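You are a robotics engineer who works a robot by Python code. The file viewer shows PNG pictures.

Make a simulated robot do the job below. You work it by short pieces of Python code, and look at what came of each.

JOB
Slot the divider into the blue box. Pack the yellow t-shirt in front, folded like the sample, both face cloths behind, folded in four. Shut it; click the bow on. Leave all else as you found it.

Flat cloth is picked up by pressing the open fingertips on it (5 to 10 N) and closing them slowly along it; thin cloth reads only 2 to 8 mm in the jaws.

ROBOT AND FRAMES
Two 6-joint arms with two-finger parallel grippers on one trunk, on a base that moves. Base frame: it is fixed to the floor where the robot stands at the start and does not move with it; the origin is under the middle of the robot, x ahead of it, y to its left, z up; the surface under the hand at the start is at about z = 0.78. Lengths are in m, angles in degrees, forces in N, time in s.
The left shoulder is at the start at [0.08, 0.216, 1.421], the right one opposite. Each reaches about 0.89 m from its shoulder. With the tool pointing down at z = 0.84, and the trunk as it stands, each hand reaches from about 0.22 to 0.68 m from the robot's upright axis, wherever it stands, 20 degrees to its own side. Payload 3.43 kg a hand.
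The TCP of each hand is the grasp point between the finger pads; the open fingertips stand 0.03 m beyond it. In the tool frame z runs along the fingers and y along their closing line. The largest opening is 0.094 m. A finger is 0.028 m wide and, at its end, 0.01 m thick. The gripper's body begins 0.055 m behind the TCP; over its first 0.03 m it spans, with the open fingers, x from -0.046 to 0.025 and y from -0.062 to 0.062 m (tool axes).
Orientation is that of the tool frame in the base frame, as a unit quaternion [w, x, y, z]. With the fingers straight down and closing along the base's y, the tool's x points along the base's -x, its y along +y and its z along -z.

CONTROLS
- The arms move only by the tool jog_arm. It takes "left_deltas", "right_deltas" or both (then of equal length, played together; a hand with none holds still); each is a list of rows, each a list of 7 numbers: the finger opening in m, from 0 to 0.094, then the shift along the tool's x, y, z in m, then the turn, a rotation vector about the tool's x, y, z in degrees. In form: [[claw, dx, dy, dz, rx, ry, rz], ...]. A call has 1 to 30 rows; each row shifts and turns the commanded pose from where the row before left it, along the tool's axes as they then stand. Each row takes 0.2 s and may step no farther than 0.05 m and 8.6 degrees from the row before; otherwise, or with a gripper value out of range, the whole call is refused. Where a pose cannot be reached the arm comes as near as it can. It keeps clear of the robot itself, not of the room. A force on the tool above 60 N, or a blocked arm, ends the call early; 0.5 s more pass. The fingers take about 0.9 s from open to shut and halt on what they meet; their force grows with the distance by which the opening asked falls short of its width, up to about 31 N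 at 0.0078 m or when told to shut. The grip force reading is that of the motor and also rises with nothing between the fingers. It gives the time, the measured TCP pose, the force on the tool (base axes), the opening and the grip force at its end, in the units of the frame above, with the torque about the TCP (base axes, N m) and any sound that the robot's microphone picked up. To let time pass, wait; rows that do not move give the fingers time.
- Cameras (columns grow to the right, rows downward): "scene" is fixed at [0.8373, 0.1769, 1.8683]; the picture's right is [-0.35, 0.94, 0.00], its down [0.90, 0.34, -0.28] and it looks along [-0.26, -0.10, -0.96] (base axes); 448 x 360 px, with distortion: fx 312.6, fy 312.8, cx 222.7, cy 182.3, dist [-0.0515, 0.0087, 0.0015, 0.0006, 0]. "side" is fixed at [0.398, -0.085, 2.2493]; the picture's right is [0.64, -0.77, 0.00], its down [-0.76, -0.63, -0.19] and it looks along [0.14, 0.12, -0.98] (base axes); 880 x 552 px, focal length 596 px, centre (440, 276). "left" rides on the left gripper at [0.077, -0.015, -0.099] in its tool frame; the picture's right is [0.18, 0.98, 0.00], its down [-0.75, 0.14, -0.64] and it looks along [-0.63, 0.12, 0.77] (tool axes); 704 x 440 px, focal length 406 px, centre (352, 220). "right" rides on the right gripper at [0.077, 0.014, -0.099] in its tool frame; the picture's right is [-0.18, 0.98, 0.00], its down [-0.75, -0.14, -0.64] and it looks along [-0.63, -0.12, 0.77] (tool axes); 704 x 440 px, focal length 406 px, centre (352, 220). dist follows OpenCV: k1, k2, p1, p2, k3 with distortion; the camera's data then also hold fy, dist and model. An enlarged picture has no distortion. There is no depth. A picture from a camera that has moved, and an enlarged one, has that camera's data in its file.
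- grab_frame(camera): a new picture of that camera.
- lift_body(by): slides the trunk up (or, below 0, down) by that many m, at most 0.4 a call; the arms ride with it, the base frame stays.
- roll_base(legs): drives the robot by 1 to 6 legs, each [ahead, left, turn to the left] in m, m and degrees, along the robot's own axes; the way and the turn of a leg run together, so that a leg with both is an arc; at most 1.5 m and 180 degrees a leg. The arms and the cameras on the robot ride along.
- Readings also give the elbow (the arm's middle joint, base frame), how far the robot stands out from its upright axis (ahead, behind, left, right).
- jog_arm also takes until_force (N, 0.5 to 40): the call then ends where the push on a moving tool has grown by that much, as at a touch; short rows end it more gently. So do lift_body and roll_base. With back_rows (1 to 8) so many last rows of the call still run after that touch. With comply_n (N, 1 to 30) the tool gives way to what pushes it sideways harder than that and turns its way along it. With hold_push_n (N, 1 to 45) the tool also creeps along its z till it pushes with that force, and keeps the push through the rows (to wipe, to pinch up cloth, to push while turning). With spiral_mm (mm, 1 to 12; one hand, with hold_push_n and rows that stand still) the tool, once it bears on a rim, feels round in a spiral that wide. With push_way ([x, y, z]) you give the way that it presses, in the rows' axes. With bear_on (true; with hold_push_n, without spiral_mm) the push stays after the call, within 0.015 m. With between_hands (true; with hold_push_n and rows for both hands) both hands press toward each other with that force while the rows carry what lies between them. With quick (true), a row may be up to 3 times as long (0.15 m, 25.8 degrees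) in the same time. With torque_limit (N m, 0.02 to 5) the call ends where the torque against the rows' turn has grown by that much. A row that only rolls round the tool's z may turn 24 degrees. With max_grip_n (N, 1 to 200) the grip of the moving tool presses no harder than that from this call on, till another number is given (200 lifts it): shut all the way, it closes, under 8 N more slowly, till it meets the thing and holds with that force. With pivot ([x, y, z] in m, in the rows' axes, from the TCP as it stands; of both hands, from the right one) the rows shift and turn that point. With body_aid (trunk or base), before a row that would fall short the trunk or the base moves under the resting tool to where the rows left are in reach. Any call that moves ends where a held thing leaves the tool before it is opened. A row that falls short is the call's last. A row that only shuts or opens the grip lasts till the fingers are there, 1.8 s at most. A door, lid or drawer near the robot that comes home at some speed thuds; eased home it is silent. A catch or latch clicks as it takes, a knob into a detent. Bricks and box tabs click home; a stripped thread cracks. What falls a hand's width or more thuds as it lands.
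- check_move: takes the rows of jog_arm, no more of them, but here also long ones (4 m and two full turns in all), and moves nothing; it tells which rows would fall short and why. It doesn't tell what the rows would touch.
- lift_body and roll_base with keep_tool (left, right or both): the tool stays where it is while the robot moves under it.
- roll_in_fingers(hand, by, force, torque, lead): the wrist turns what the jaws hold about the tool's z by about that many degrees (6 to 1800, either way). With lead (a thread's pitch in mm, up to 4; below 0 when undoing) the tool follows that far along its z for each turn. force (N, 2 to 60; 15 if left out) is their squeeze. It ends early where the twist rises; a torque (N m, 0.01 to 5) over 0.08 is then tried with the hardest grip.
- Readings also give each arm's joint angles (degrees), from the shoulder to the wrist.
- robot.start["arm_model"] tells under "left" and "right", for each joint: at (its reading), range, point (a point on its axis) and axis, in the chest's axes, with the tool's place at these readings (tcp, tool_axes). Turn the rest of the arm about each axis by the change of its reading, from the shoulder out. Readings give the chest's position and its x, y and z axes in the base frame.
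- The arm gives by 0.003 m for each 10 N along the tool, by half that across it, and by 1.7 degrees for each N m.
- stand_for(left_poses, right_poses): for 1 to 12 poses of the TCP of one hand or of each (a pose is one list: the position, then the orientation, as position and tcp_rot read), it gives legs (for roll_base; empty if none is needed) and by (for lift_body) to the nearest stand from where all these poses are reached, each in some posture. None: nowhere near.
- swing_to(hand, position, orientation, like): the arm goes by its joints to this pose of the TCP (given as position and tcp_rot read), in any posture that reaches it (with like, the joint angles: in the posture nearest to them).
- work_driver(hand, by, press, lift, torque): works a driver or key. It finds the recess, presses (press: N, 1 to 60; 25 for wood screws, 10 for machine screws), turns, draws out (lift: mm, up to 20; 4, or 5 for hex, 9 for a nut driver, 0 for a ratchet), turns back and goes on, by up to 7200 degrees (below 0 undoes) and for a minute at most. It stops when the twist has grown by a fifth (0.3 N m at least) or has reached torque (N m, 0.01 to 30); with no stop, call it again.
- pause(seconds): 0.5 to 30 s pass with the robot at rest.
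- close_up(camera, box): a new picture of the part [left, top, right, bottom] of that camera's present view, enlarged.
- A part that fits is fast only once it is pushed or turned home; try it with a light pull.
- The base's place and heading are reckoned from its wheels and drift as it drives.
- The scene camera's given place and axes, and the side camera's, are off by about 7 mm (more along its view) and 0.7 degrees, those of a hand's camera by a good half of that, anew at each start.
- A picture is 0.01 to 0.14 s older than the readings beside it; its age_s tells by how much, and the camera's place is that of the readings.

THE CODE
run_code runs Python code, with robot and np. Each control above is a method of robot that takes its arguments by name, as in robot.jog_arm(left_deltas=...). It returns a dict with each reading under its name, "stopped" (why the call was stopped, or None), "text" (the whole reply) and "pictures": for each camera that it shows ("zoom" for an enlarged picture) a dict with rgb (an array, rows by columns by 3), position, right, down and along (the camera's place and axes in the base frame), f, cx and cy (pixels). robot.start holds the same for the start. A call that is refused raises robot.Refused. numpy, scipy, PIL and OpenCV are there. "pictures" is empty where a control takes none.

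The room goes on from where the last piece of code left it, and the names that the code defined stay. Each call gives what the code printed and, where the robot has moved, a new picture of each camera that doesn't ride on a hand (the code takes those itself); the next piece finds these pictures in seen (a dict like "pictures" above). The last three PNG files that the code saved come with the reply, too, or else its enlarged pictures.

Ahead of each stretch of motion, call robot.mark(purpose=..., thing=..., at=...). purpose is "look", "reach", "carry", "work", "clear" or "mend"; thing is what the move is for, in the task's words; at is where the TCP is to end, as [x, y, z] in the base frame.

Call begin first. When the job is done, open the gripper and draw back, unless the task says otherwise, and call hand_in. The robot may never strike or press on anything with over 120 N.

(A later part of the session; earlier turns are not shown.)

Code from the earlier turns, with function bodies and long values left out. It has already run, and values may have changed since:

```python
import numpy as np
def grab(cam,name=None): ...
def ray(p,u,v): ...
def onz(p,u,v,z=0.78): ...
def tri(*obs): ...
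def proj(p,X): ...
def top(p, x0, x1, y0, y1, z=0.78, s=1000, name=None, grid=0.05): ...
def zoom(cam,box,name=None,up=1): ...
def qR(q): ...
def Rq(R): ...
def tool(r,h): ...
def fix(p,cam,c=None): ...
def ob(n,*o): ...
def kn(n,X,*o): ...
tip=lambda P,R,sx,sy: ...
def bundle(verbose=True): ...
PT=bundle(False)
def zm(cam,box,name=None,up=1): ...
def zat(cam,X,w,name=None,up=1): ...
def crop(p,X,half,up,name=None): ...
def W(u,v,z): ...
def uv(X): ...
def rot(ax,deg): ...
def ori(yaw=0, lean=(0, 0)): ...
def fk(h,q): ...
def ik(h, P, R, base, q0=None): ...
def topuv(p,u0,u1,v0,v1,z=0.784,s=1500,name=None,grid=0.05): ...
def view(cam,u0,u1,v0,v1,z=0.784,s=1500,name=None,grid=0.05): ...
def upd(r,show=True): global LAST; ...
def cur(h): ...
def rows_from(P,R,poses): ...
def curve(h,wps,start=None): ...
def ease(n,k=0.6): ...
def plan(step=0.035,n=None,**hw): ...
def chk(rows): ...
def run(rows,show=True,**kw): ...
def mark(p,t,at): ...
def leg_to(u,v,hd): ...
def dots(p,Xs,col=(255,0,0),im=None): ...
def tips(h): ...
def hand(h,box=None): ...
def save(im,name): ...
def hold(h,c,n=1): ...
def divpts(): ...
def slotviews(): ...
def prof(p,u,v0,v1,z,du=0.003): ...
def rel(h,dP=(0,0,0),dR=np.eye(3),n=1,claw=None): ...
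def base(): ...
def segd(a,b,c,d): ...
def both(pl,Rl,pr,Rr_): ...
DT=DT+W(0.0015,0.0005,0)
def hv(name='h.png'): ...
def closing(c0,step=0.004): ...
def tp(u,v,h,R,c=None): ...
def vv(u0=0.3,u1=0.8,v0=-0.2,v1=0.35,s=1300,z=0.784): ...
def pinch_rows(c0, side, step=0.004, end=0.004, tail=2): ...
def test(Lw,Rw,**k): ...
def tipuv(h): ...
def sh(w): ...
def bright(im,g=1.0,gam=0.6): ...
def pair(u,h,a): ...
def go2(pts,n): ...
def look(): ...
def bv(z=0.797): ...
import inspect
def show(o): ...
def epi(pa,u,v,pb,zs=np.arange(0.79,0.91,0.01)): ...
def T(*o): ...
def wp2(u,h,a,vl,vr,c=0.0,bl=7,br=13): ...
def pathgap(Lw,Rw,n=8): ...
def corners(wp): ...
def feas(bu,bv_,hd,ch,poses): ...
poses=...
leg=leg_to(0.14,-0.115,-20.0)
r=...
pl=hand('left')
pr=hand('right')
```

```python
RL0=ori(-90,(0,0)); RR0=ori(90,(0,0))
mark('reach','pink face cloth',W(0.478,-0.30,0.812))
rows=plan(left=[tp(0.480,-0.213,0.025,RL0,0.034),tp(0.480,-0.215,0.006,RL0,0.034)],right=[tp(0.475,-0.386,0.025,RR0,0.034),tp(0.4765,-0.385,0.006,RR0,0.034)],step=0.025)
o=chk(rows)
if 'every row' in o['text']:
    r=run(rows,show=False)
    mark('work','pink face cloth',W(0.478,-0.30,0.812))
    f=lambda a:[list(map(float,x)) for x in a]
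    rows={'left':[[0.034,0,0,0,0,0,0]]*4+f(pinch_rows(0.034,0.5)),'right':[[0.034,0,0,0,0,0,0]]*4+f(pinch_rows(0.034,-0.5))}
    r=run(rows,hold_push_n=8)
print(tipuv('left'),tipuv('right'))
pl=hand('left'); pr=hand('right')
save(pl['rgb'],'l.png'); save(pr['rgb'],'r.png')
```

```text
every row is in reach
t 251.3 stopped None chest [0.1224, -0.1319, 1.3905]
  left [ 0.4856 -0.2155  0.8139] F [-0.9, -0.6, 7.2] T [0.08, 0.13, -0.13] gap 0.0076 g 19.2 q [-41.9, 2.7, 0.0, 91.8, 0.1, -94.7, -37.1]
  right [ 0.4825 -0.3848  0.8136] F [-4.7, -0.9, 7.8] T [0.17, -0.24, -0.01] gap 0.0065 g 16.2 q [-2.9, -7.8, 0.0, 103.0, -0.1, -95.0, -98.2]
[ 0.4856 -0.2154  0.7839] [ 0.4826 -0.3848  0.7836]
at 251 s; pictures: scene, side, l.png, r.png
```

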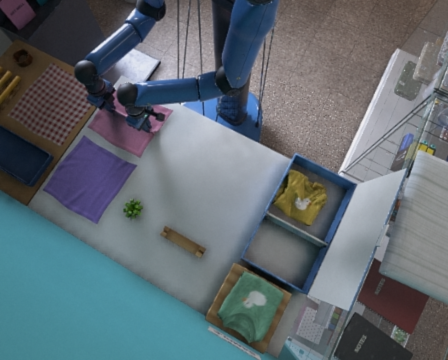

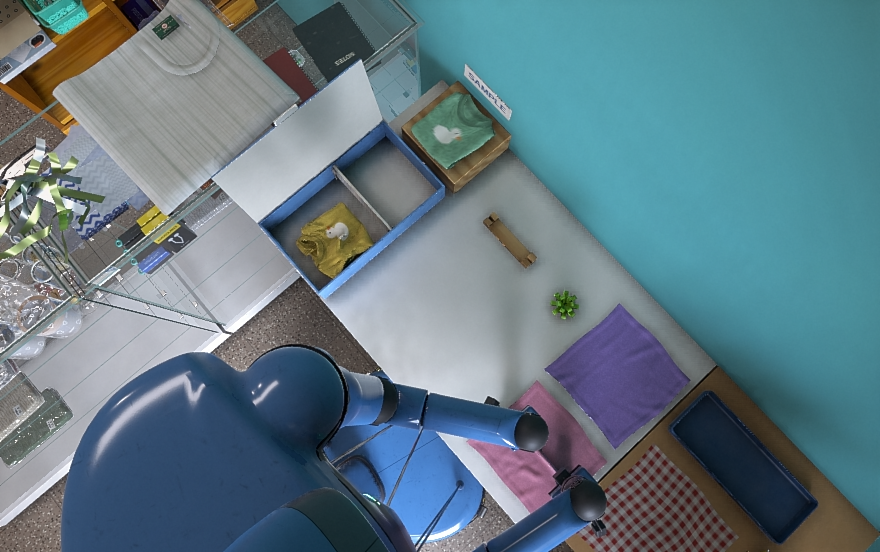

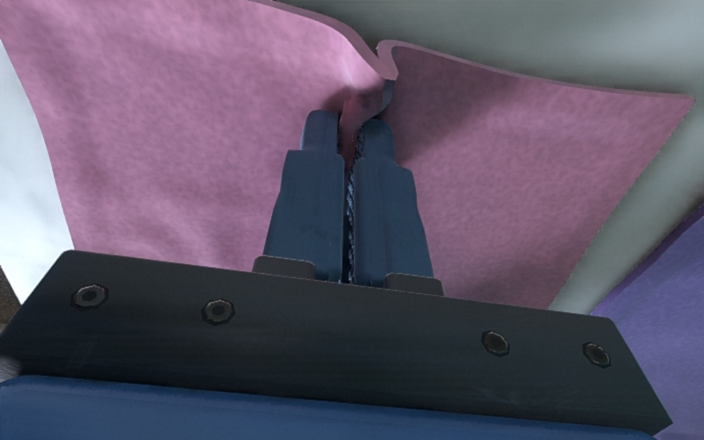

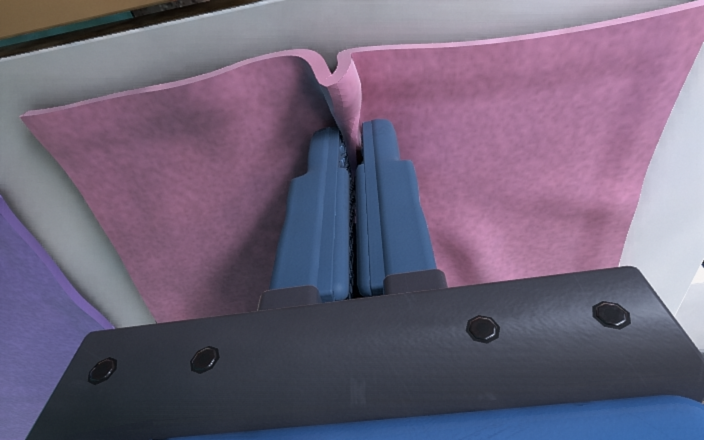

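```python
def w2(u,vc,h,a,c=0.0,half=0.085,du=0.0):
    return tp(u+du,vc+half,h,ori(-90,(a,0)),c),tp(u-du,vc-half,h,ori(90,(a,0)),c)
def rows2(path,step=0.03,**k):
    ww=[w2(*p,**k) for p in path]
    return plan(left=[w[0] for w in ww],right=[w[1] for w in ww],step=step)
mark('work','pink face cloth',W(0.56,-0.23,0.95))
rows=rows2([(0.489,-0.30,0.045,2),(0.512,-0.285,0.105,6),(0.56,-0.235,0.138,11)],step=0.028)
o=chk(rows)
o2=chk(rows2([(0.56,-0.235,0.138,11),(0.52,-0.225,0.095,20),(0.47,-0.22,0.05,26),(0.44,-0.22,0.025,30)],step=0.04))
if 'every row' in o['text']: r=run(rows)
pl=hand('left'); pr=hand('right')
save(pl['rgb'],'l.png'); save(pr['rgb'],'r.png')
k5=zat('scene',W(0.56,-0.235,0.86),90,'s.png',up=2)
```

```text
every row is in reach
left hand would fall short: row 10 (row 10: the arm would meet the robot's body; short by 0.004 m and 0.0 degrees; no clear posture reaches the last pose from here; it does with the base -0.071 m ahead and 0.071 to the left; it does with the tool turned by [2.0, 15.0, 0.0] degrees about the base axes; with body_aid the robot looks for a place from which the rows are in reach)
t 253.3 stopped None chest [0.1237, -0.1331, 1.3904]
  left [ 0.555  -0.1494  0.945 ] F [2.7, -2.4, -0.6] T [0.25, 0.46, -0.06] gap 0.0068 g 17.4 q [-31.3, 1.3, 0.0, 116.8, -7.9, -109.6, -50.8]
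  right [ 0.5562 -0.32    0.9439] F [0.2, -0.7, -1.6] T [0.21, 0.2, 0.22] gap 0.0047 g 31.2 q [-14.6, 0.9, 0.0, 117.2, -0.5, -107.5, -86.8]
at 254 s; pictures: scene, side, l.png, r.png, s.png
```

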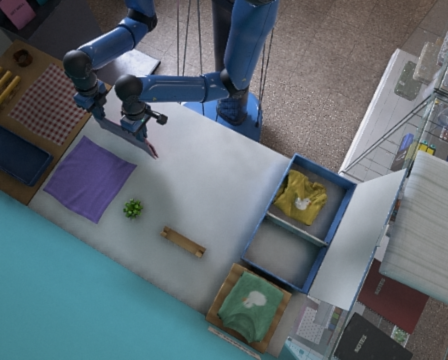

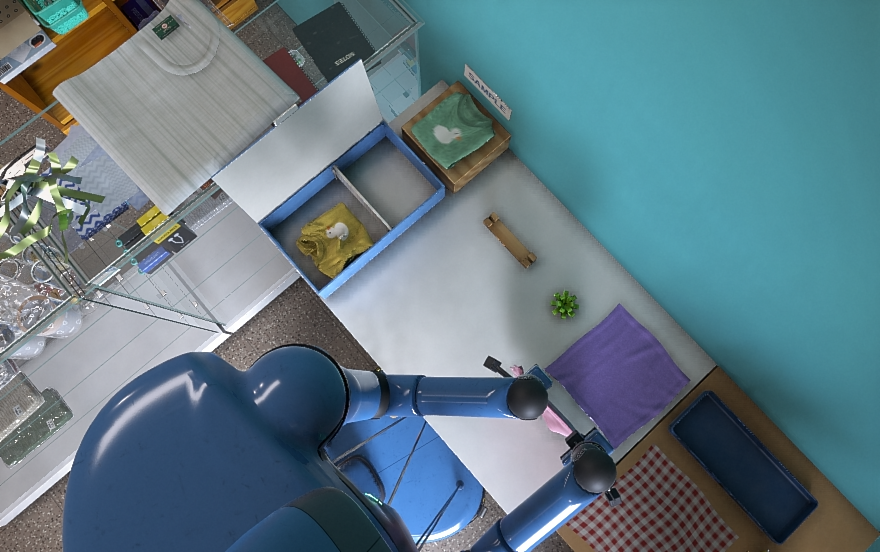

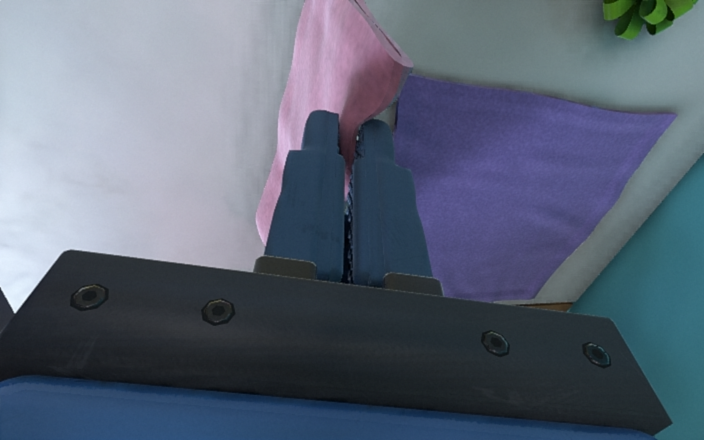

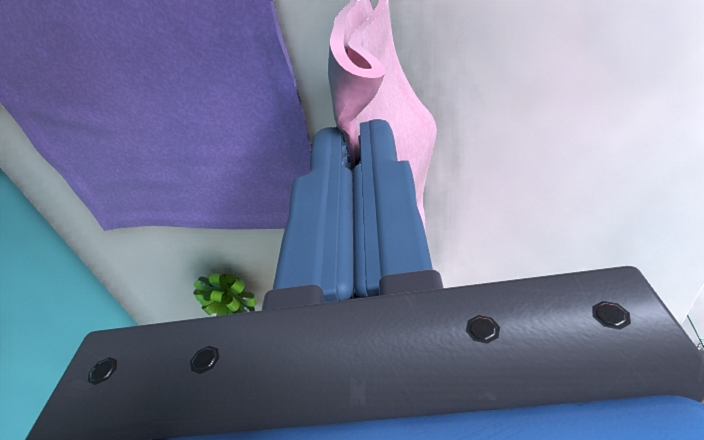

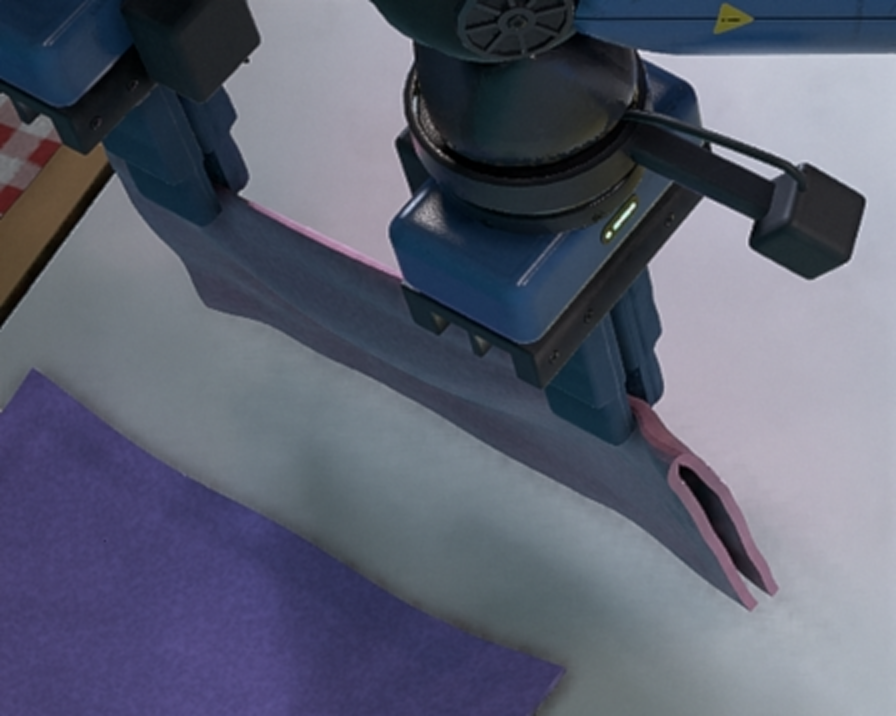

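```python
print(T((pr,437,130),(pl,257,220)))
for z in (0.79,0.80,0.81):
    print(z,'R',[uv(onz(pr,*p,z)).round(3)[:2] for p in [(388,10),(410,85),(437,130),(425,215)]],'L',[uv(onz(pl,*p,z)).round(3)[:2] for p in [(303,5),(285,95),(257,220)]],
      'S',[uv(onz(k5,*p,z)).round(3)[:2] for p in [(205,305),(400,395),(620,510),(752,608),(775,593)]])
print(tipuv('left'),tipuv('right'))
```

```text
(array([ 0.5385, -0.2735,  0.8131]), array([0.0011, 0.0011]))
0.79 R [array([ 0.564, -0.338]), array([ 0.556, -0.294]), array([ 0.541, -0.261]), array([ 0.554, -0.187])] L [array([ 0.558, -0.133]), array([ 0.552, -0.187]), array([ 0.539, -0.294])] S [array([ 0.569, -0.37 ]), array([ 0.564, -0.282]), array([ 0.564, -0.181]), array([ 0.573, -0.116]), array([ 0.564, -0.112])]
0.8 R [array([ 0.562, -0.341]), array([ 0.555, -0.298]), array([ 0.54 , -0.266]), array([ 0.553, -0.195])] L [array([ 0.557, -0.13 ]), array([ 0.551, -0.182]), array([ 0.538, -0.285])] S [array([ 0.571, -0.364]), array([ 0.566, -0.276]), array([ 0.566, -0.177]), array([ 0.575, -0.112]), array([ 0.566, -0.108])]
0.81 R [array([ 0.561, -0.343]), array([ 0.553, -0.302]), array([ 0.54 , -0.272]), array([ 0.552, -0.204])] L [array([ 0.555, -0.128]), array([ 0.55 , -0.178]), array([ 0.538, -0.276])] S [array([ 0.573, -0.358]), array([ 0.569, -0.271]), array([ 0.568, -0.172]), array([ 0.577, -0.108]), array([ 0.568, -0.104])]
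[ 0.5608 -0.1495  0.9156] [ 0.5618 -0.3199  0.9144]
at 254 s; pictures: none, as the robot has not moved
```

```python
vc=-0.205
path=[(0.582,vc,0.124,15),(0.552,vc,0.111,19),(0.522,vc,0.098,22),(0.492,vc,0.075,25),(0.472,vc,0.05,28),(0.457,vc,0.022,30)]
rows=rows2(path,step=0.03)
o=chk(rows)
mark('work','pink face cloth',W(0.442,vc,0.828))
if 'every row' in o['text']: r=run(rows)
pl=hand('left'); pr=hand('right')
save(pl['rgb'],'l.png'); save(pr['rgb'],'r.png')
k5=zat('scene',W(0.51,vc,0.80),100,'s.png',up=2)
```

```text
every row is in reach
t 257.5 stopped None chest [0.1242, -0.1326, 1.3905]
  left [ 0.4425 -0.1203  0.8277] F [2.4, -0.9, 0.5] T [0.14, 0.27, 0.29] gap 0.0061 g 15.3 q [-57.9, -21.9, 0.0, 112.2, -28.3, -80.0, -18.3]
  right [ 0.4418 -0.2901  0.8271] F [0.4, -0.5, 0.8] T [0.14, 0.24, 0.15] gap 0.0047 g 30.8 q [-28.7, -29.6, 0.0, 116.9, -10.2, -59.0, -69.2]
at 257 s; pictures: scene, side, l.png, r.png, s.png
```

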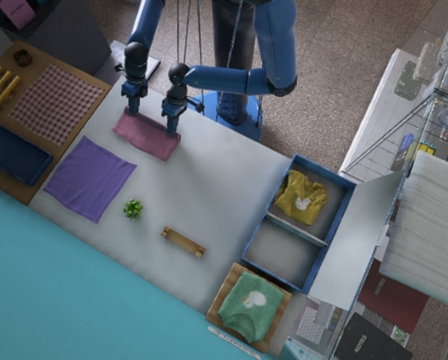

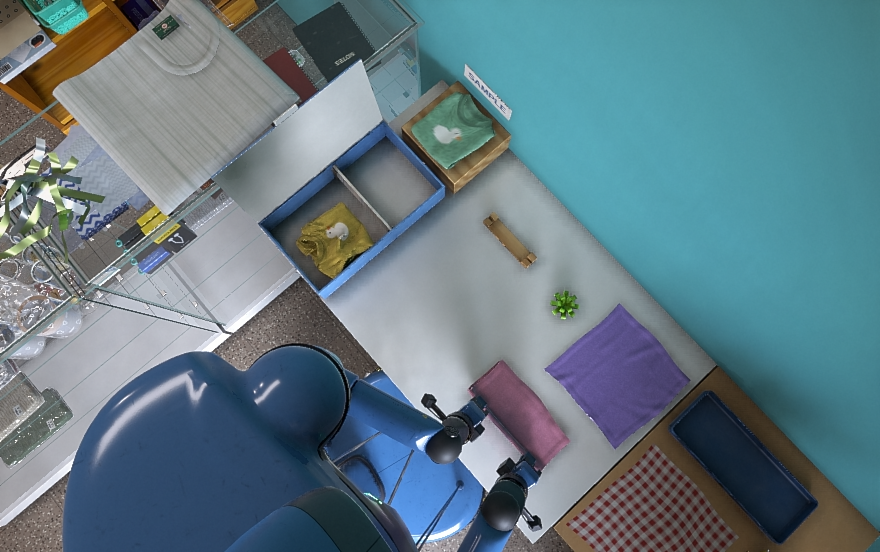

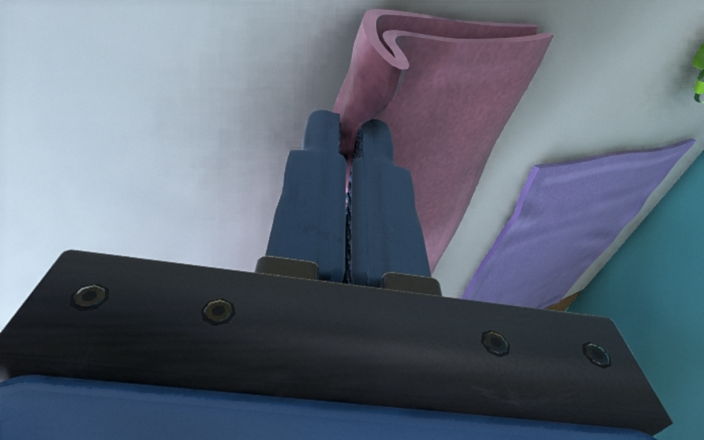

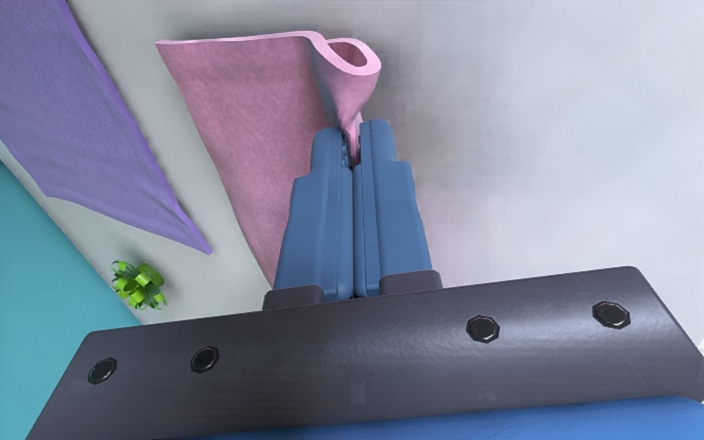

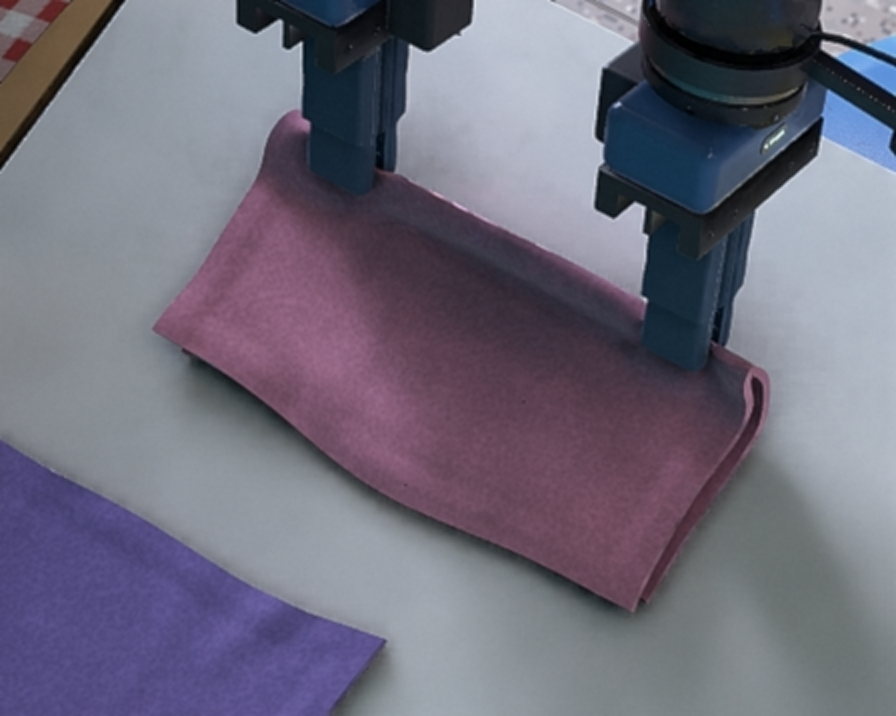

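```python
mark('clear','pink face cloth',W(0.45,vc,0.89))
rows=rows2([(0.447,vc,0.029,28,0.026),(0.443,vc,0.05,22,0.03)],step=0.012)
for h in rows:
    for x in rows[h]: x[0]=0.028
    rows[h]=[[0.028,0,0,0,0,0,0]]+rows[h]
o=chk(rows)
if 'every row' in o['text']: 
    r=run(rows,show=False)
    rows=plan(left=[tp(0.475,-0.165,0.085,ori(-50,(8,0)),0.04)],right=[tp(0.53,-0.385,0.08,ori(90,(6,0)),0.034)],step=0.03)
    o=chk(rows)
    if 'every row' in o['text']: r=run(rows)
pl=hand('left'); pr=hand('right')
save(pl['rgb'],'l.png'); save(pr['rgb'],'r.png')
k5=zat('scene',W(0.51,vc,0.80),100,'s.png',up=2)
```

```text
every row is in reach
every row is in reach
t 261.5 stopped None chest [0.1243, -0.133, 1.3904]
  left [ 0.4713 -0.1651  0.8947] F [2.4, 1.3, -0.3] T [-0.25, 0.37, -0.03] gap 0.0392 g 0.0 q [-42.9, -6.7, 0.0, 116.3, -6.9, -104.7, 2.1]
  right [ 0.5278 -0.3862  0.89  ] F [0.3, 0.8, 0.4] T [-0.14, 0.16, -0.02] gap 0.0335 g 0.1 q [-3.2, -2.9, 0.0, 111.7, 0.9, -103.1, -97.9]
at 261 s; pictures: scene, side, l.png, r.png, s.png
```

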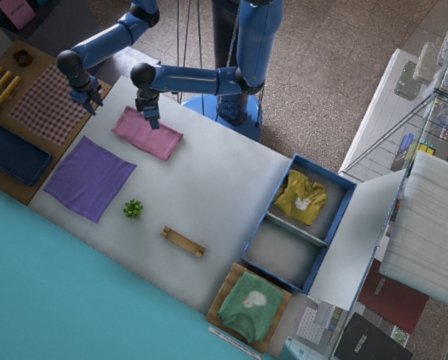

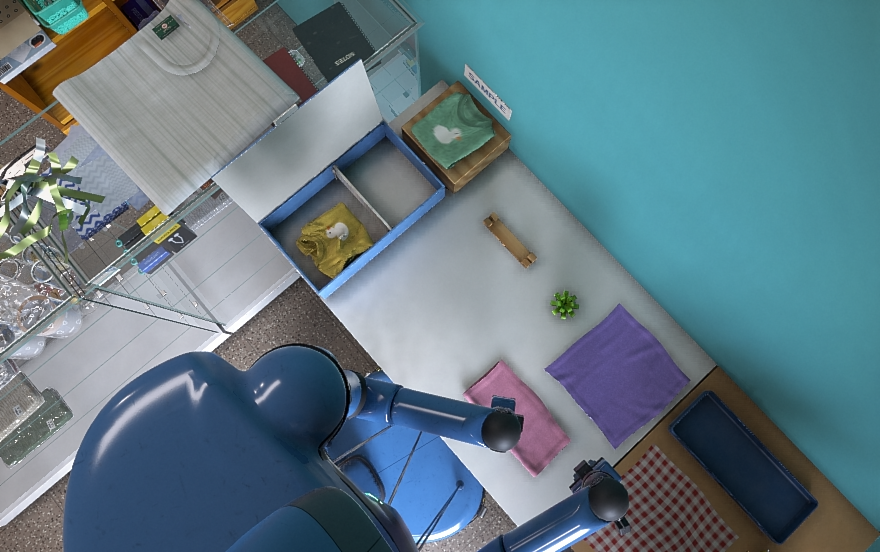

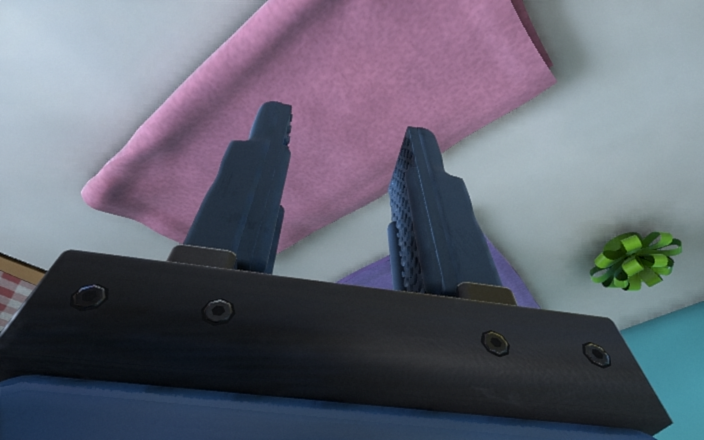

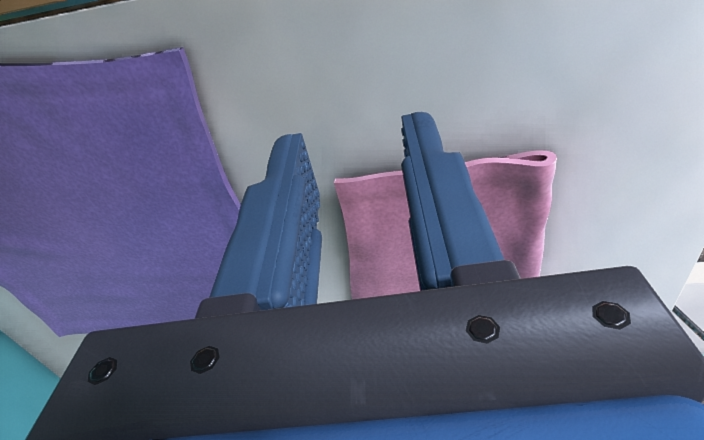

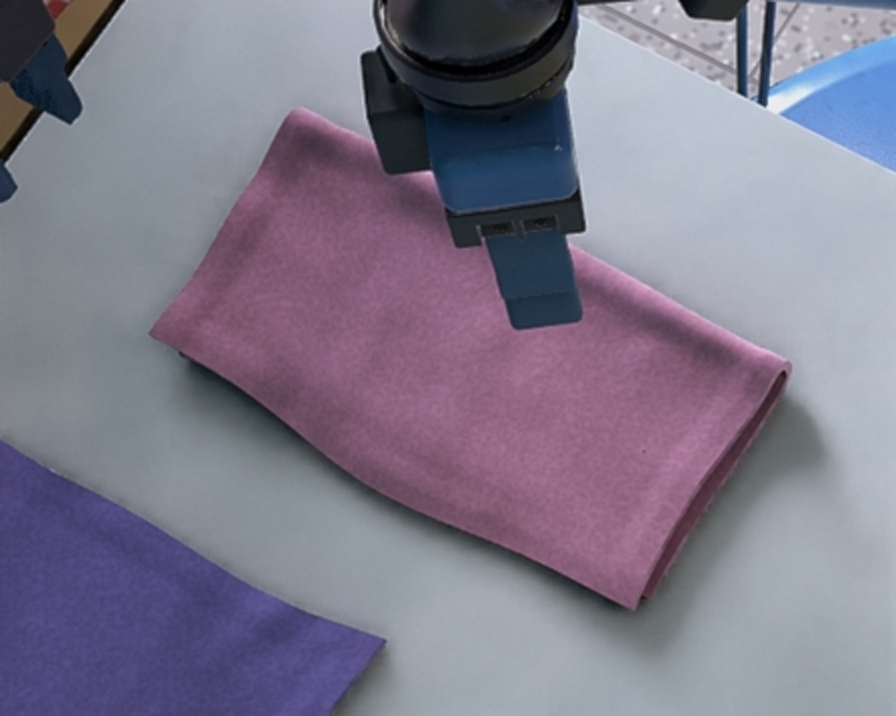

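```python
C=[uv(onz(k5,*p,z)) for p,z in [((297,108),0.792),((790,365),0.792),((637,609),0.789),((149,333),0.789),((400,500),0.789),((600,262),0.792)]]
for c in C: print(c.round(4))
print('R',uv(onz(pr,335,180,0.789)).round(4),uv(onz(pr,556,157,0.79)).round(4),'L',uv(onz(pl,555,82,0.789)).round(4),uv(onz(pl,82,192,0.79)).round(4))
topuv(k5,0.40,0.62,-0.36,-0.05,z=0.789,s=2400,name='t1.png',grid=0.025)
```

```text
[ 0.4371 -0.3352  0.792 ]
[ 0.4387 -0.0795  0.792 ]
[ 0.5645 -0.0797  0.789 ]
[ 0.5582 -0.3324  0.789 ]
[ 0.5711 -0.1942  0.789 ]
[ 0.4365 -0.1772  0.792 ]
R [ 0.5621 -0.3301  0.789 ] [ 0.4398 -0.3319  0.79  ] L [ 0.5671 -0.0822  0.789 ] [ 0.4388 -0.3319  0.79  ]
at 261 s; pictures: t1.png
```

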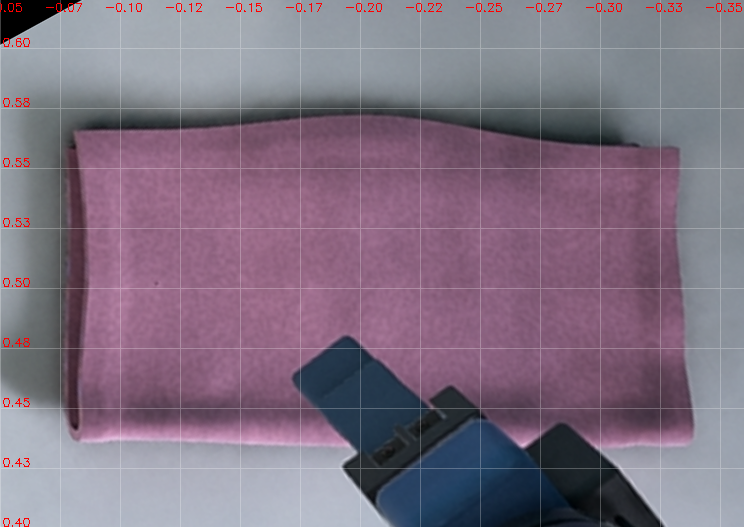

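```python
R00=ori(0,(0,0))
mark('reach','pink face cloth',W(0.497,-0.2065,0.816))
rows=plan(left=[tp(0.495,-0.204,0.032,ori(-5,(1,0)),0.048),tp(0.497,-0.2065,0.011,R00,0.048)],step=0.025)
o=chk(rows)
if 'every row' in o['text']:
    r=run(rows,show=False)
    mark('work','pink face cloth',W(0.497,-0.197,0.816))
    rows={'left':[[0.048,0,0,0,0,0,0]]*4+f(pinch_rows(0.048,0.5))}
    r=run(rows,hold_push_n=9)
print(tipuv('left'))
pl=hand('left'); pr=hand('right')
save(pl['rgb'],'l.png'); save(pr['rgb'],'r.png')
k5=zat('scene',W(0.51,vc,0.80),100,'s.png',up=2)
```

```text
every row is in reach
t 268.0 stopped None chest [0.1234, -0.1327, 1.3905]
  left [ 0.4971 -0.1976  0.8172] F [2.1, -1.2, 9.2] T [-0.03, 0.11, 0.0] gap 0.0086 g 31.2 q [-38.6, 1.3, 0.0, 94.1, 0.3, -95.1, 49.6]
  right [ 0.5272 -0.3858  0.8904] F [0.5, 0.3, 0.2] T [-0.04, 0.17, -0.01] gap 0.0335 g 0.1 q [-3.3, -3.0, 0.0, 111.8, 0.9, -103.0, -97.8]
[ 0.4971 -0.1978  0.7872]
at 268 s; pictures: scene, side, l.png, r.png, s.png
```

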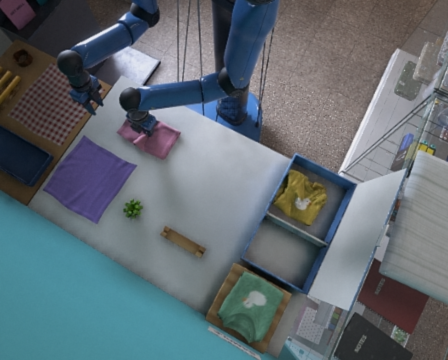

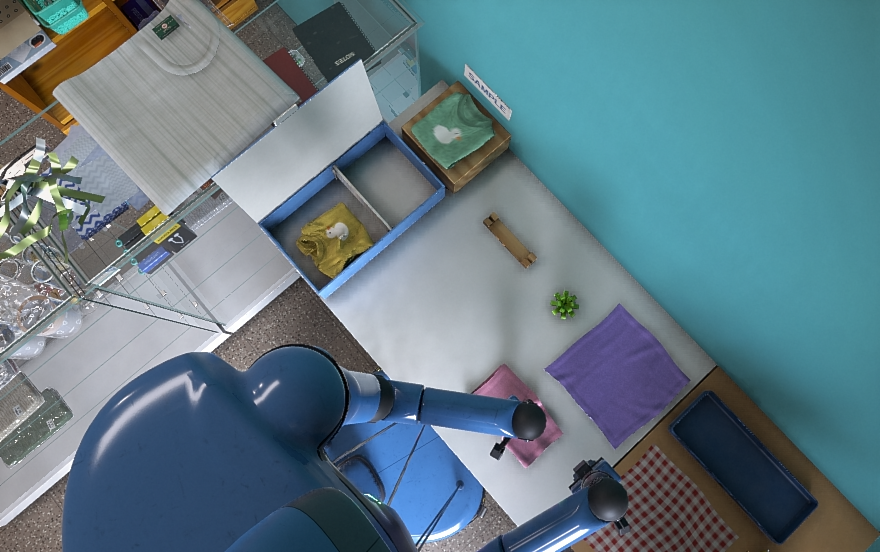

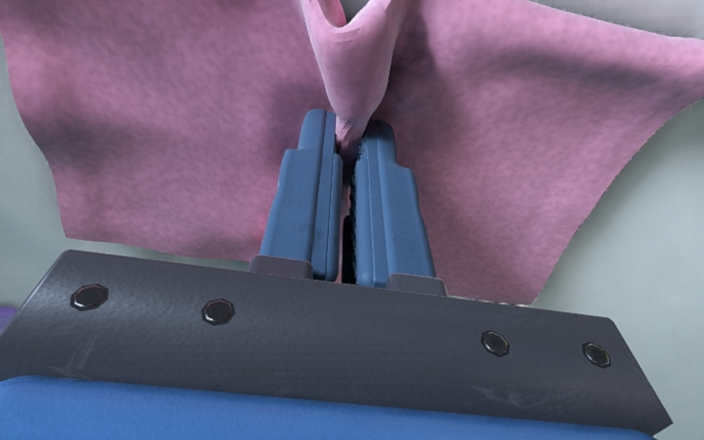

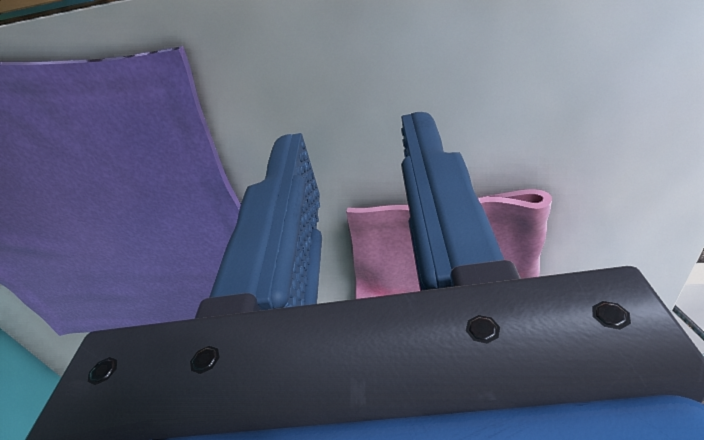

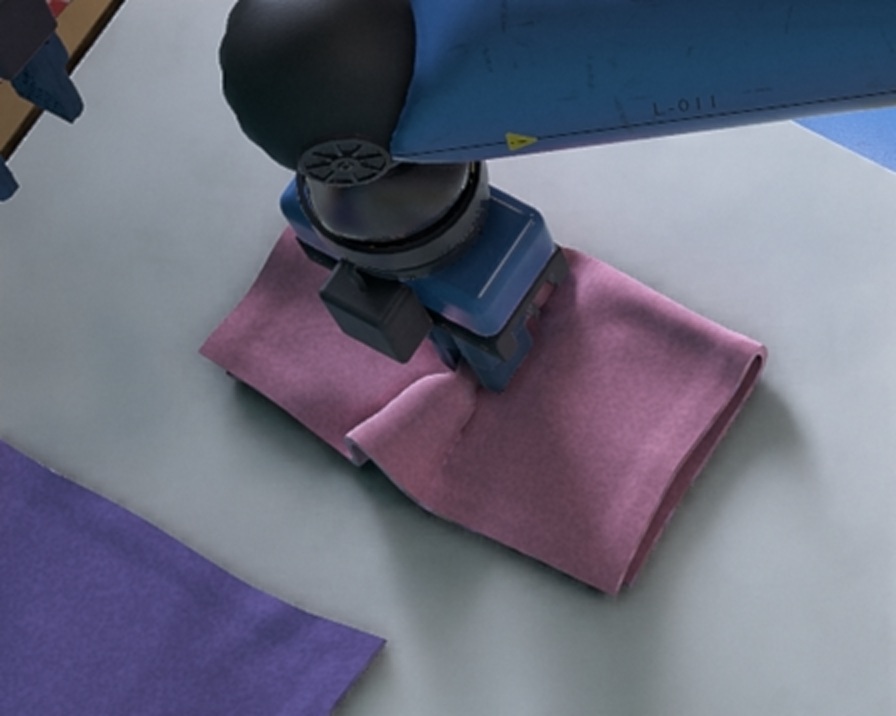

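```python
mark('carry','pink face cloth',W(0.645,0.20,0.945))
Lw=[tp(0.499,-0.197,0.05,ori(0,(0,-2)),0.0),tp(0.515,-0.185,0.115,ori(0,(0,-6)),0.0),tp(0.56,-0.10,0.132,ori(0,(4,-4)),0.0),tp(0.62,0.06,0.132,ori(0,(6,0)),0.0),tp(0.647,0.20,0.132,ori(0,(6,2)),0.0)]
L2=[tp(0.648,0.32,0.128,ori(0,(5,3)),0.0),tp(0.648,0.39,0.105,ori(0,(3,0)),0.0),tp(0.648,0.435,0.07,ori(0,(0,-6)),0.0),tp(0.648,0.462,0.035,ori(0,(0,-14)),0.0)]
o=chk(plan(left=Lw+L2,step=0.048))
rows=plan(left=Lw,step=0.035)
o=chk(rows)
if 'every row' in o['text']: r=run(rows)
pl=hand('left')
save(pl['rgb'],'l.png')
k4=zat('side',W(0.647,0.20,0.86),80,'s2.png')
k5=zat('scene',W(0.647,0.20,0.86),70,'s.png',up=2)
```

```text
every row is in reach
every row is in reach
t 271.9 stopped None chest [0.124, -0.1328, 1.3905]
  left [0.642  0.2012 0.9397] F [2.7, -0.7, -2.1] T [0.01, 0.22, 0.03] gap 0.0083 g 31.0 q [28.4, 6.1, 0.0, 110.6, -0.3, -110.4, -17.4]
  right [ 0.5276 -0.3858  0.8903] F [0.2, -0.2, 0.3] T [-0.01, 0.13, -0.01] gap 0.0335 g 0.0 q [-3.3, -3.0, 0.0, 111.8, 0.9, -103.0, -97.8]
at 273 s; pictures: scene, side, l.png, s2.png, s.png
```

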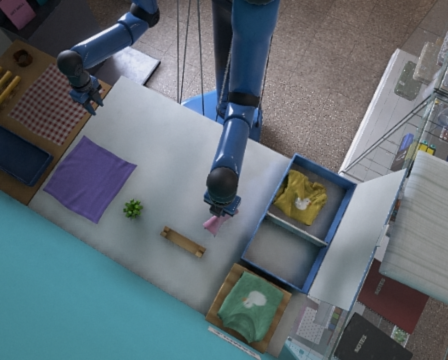

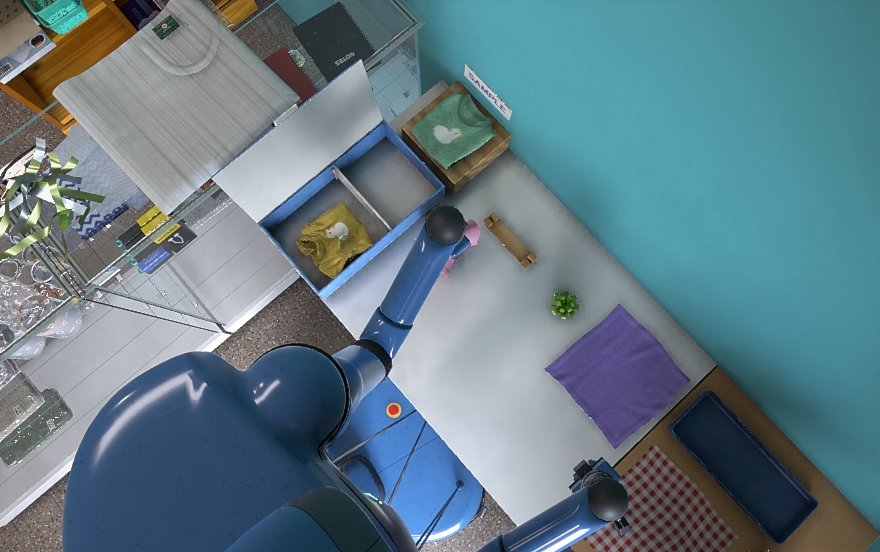

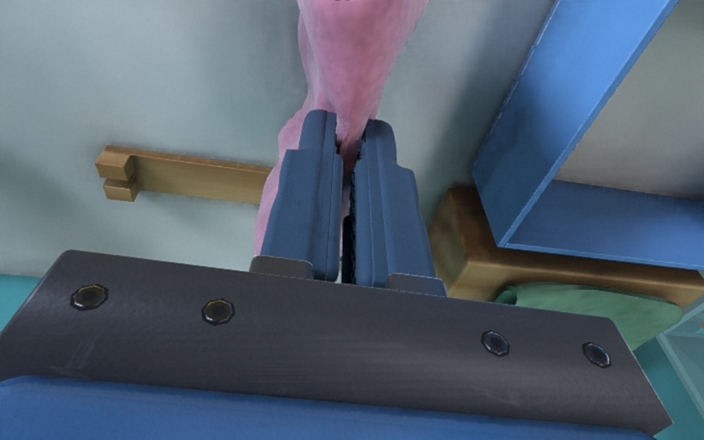

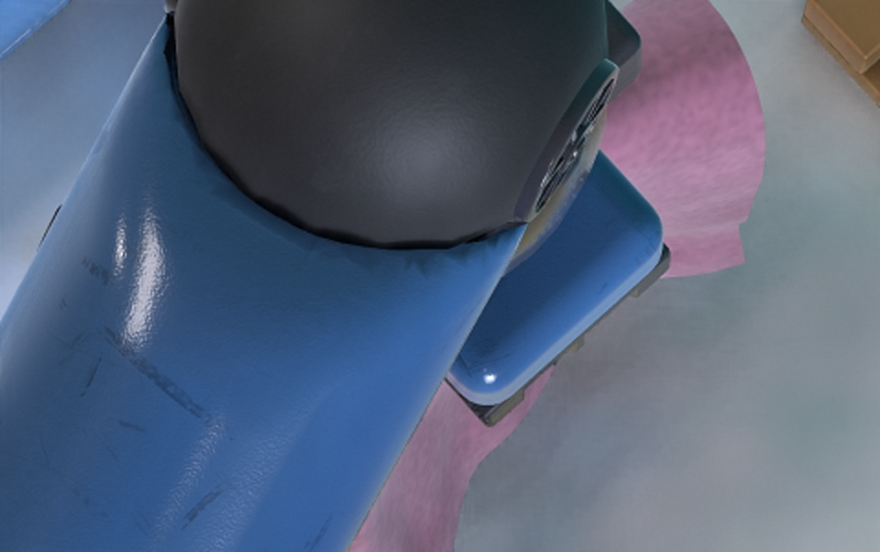

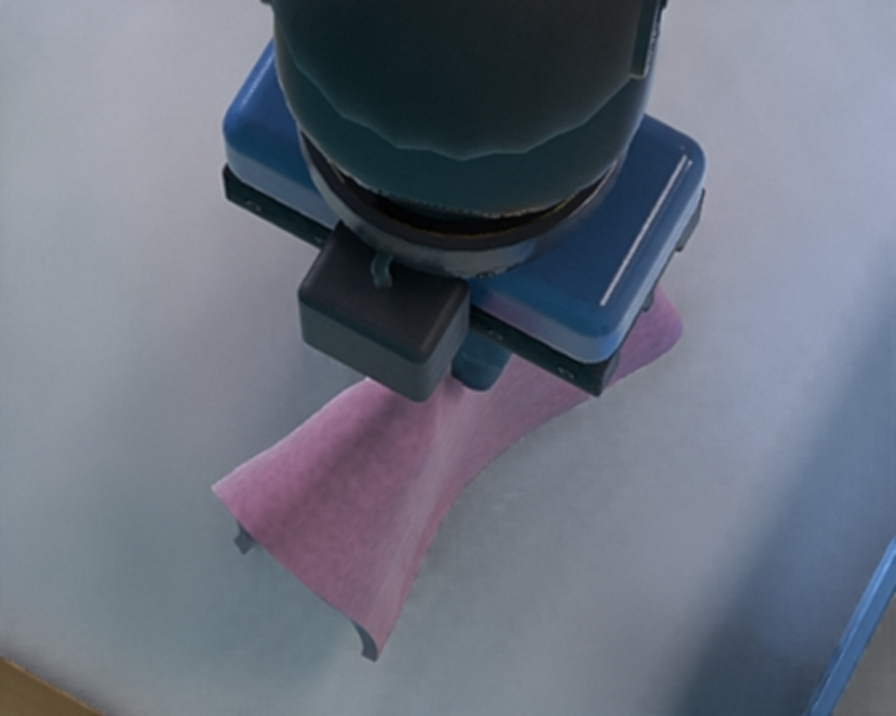

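```python
mark('carry','pink face cloth',W(0.648,0.468,0.845))
L2=[tp(0.648,0.32,0.128,ori(0,(5,3)),0.0),tp(0.648,0.385,0.112,ori(0,(3,-2)),0.0),tp(0.648,0.430,0.080,ori(0,(0,-8)),0.0),tp(0.648,0.452,0.055,ori(0,(0,-13)),0.0),tp(0.648,0.465,0.040,ori(0,(0,-16)),0.0)]
rows=plan(left=L2,step=0.025)
o=chk(rows)
c=corners(L2[-1]); cu=np.array([uv(x) for x in c]); m=cu[:,1]>0.535
print('lowest body point near left wall',cu[m][:,2].min() if m.any() else None,'max v',cu[:,1].max(), cu[cu[:,1].argmax()])
if 'every row' in o['text']: r=run(rows)
pl=hand('left')
save(pl['rgb'],'l.png')
k4=zat('side',W(0.65,0.42,0.81),110,'s2.png')
k5=zat('scene',W(0.65,0.42,0.81),80,'s.png',up=2)
```

```text
every row is in reach
lowest body point near left wall 0.8846177280941032 max v 0.5659438285207257 [0.673  0.5659 0.9471]
t 276.1 stopped None chest [0.1239, -0.133, 1.3905]
  left [0.6469 0.4735 0.8489] F [2.6, -1.0, 0.5] T [0.38, 0.26, -0.1] gap 0.0083 g 31.1 q [60.4, 49.6, 0.0, 21.5, 10.2, -83.0, -51.4]
  right [ 0.5275 -0.3859  0.8902] F [0.2, -0.1, 0.5] T [-0.04, 0.12, 0.01] gap 0.0335 g 0.0 q [-3.3, -3.0, 0.0, 111.8, 0.9, -103.0, -97.8]
at 276 s; pictures: scene, side, l.png, s2.png, s.png
```

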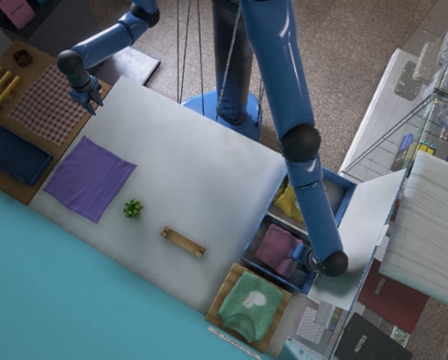

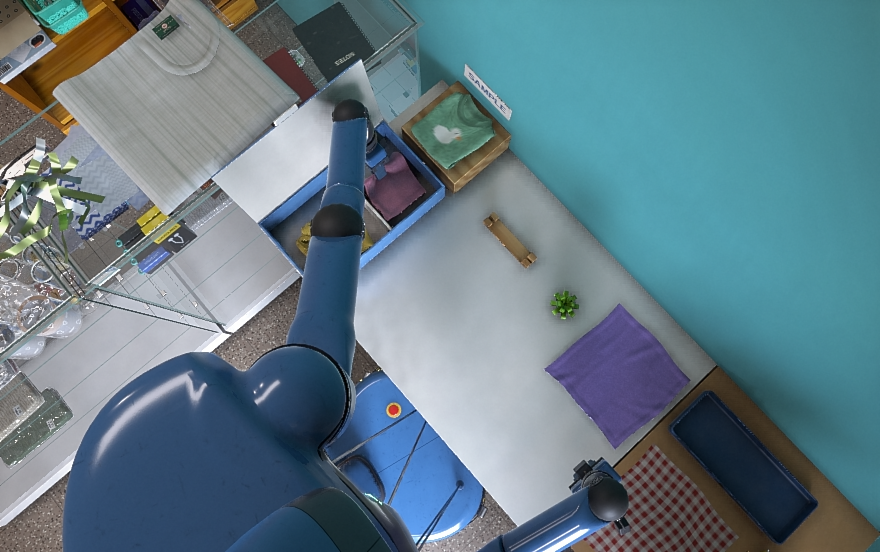

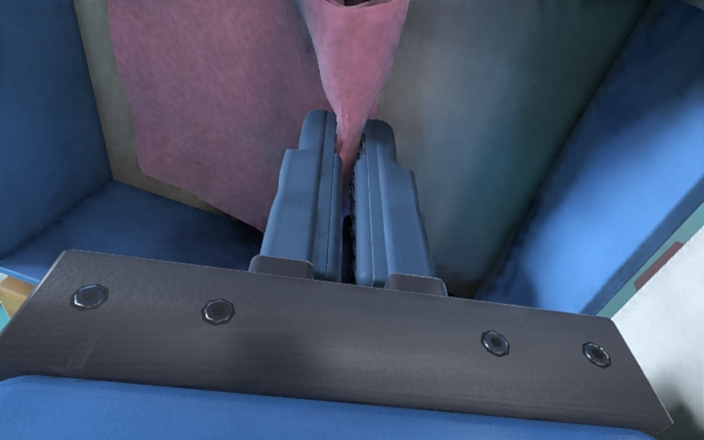

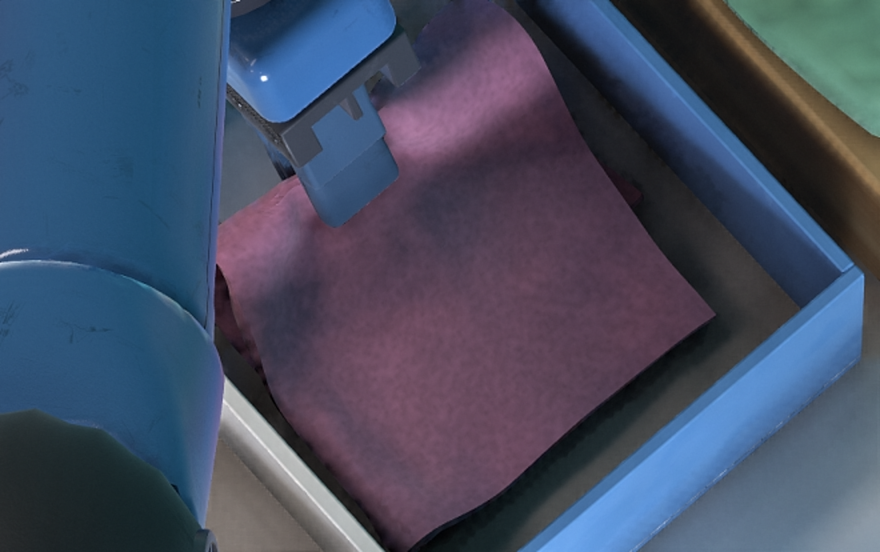

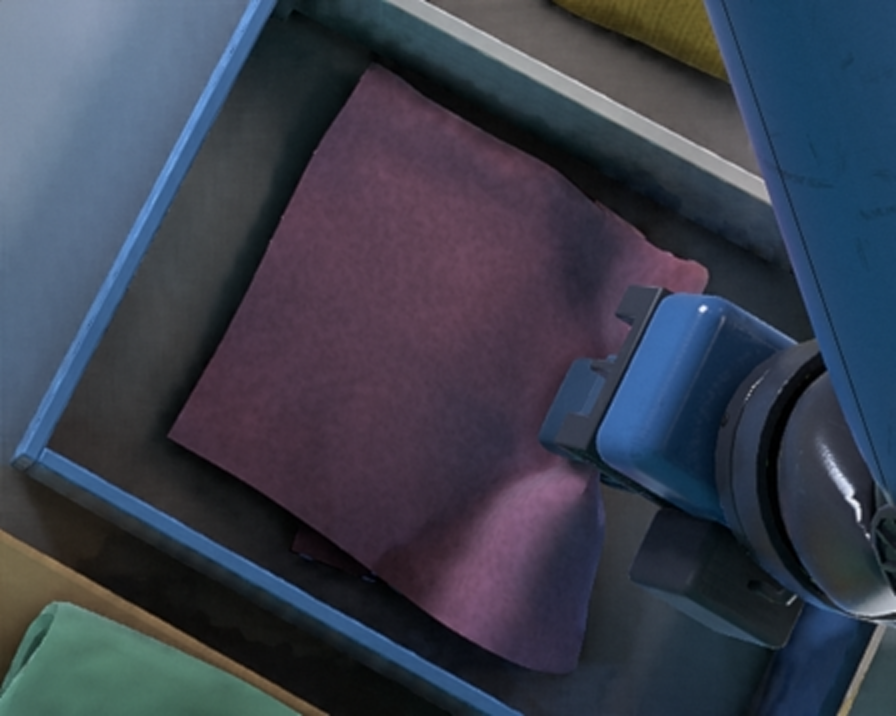

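```python
print('top far corner',T((k5,169,437),(k4,716,315),(pl,141,174)))
print('low far corner',T((k5,293,550),(k4,640,200)), uv(onz(k5,293,550,0.789)).round(4))
print('top near corner',uv(onz(k5,372,66,0.80)).round(4))
print('ridge far',uv(onz(k5,575,670,0.82)).round(4))
print(tipuv('left'))
k4b=zat('side',W(0.69,0.39,0.79),45,None); save(bright(k4b['rgb'],1.2,0.55),'s2.png')
k5b=zat('scene',W(0.69,0.41,0.79),40,None,up=2); save(bright(k5b['rgb'],1.2,0.55),'s.png')
k2=zm('left',[60,0,440,250],None); save(bright(k2['rgb'],1.2,0.6),'l.png')
```

```text
top far corner (array([0.7094, 0.3576, 0.798 ]), array([0.0006, 0.0012, 0.0007]))
low far corner (array([0.7197, 0.4073, 0.7792]), array([0.0001, 0.0001])) [0.7204 0.4064 0.789 ]
top near corner [0.5807 0.3618 0.8   ]
ridge far [0.7133 0.4894 0.82  ]
[0.647  0.4655 0.82  ]
at 276 s; pictures: s2.png, s.png, l.png
```

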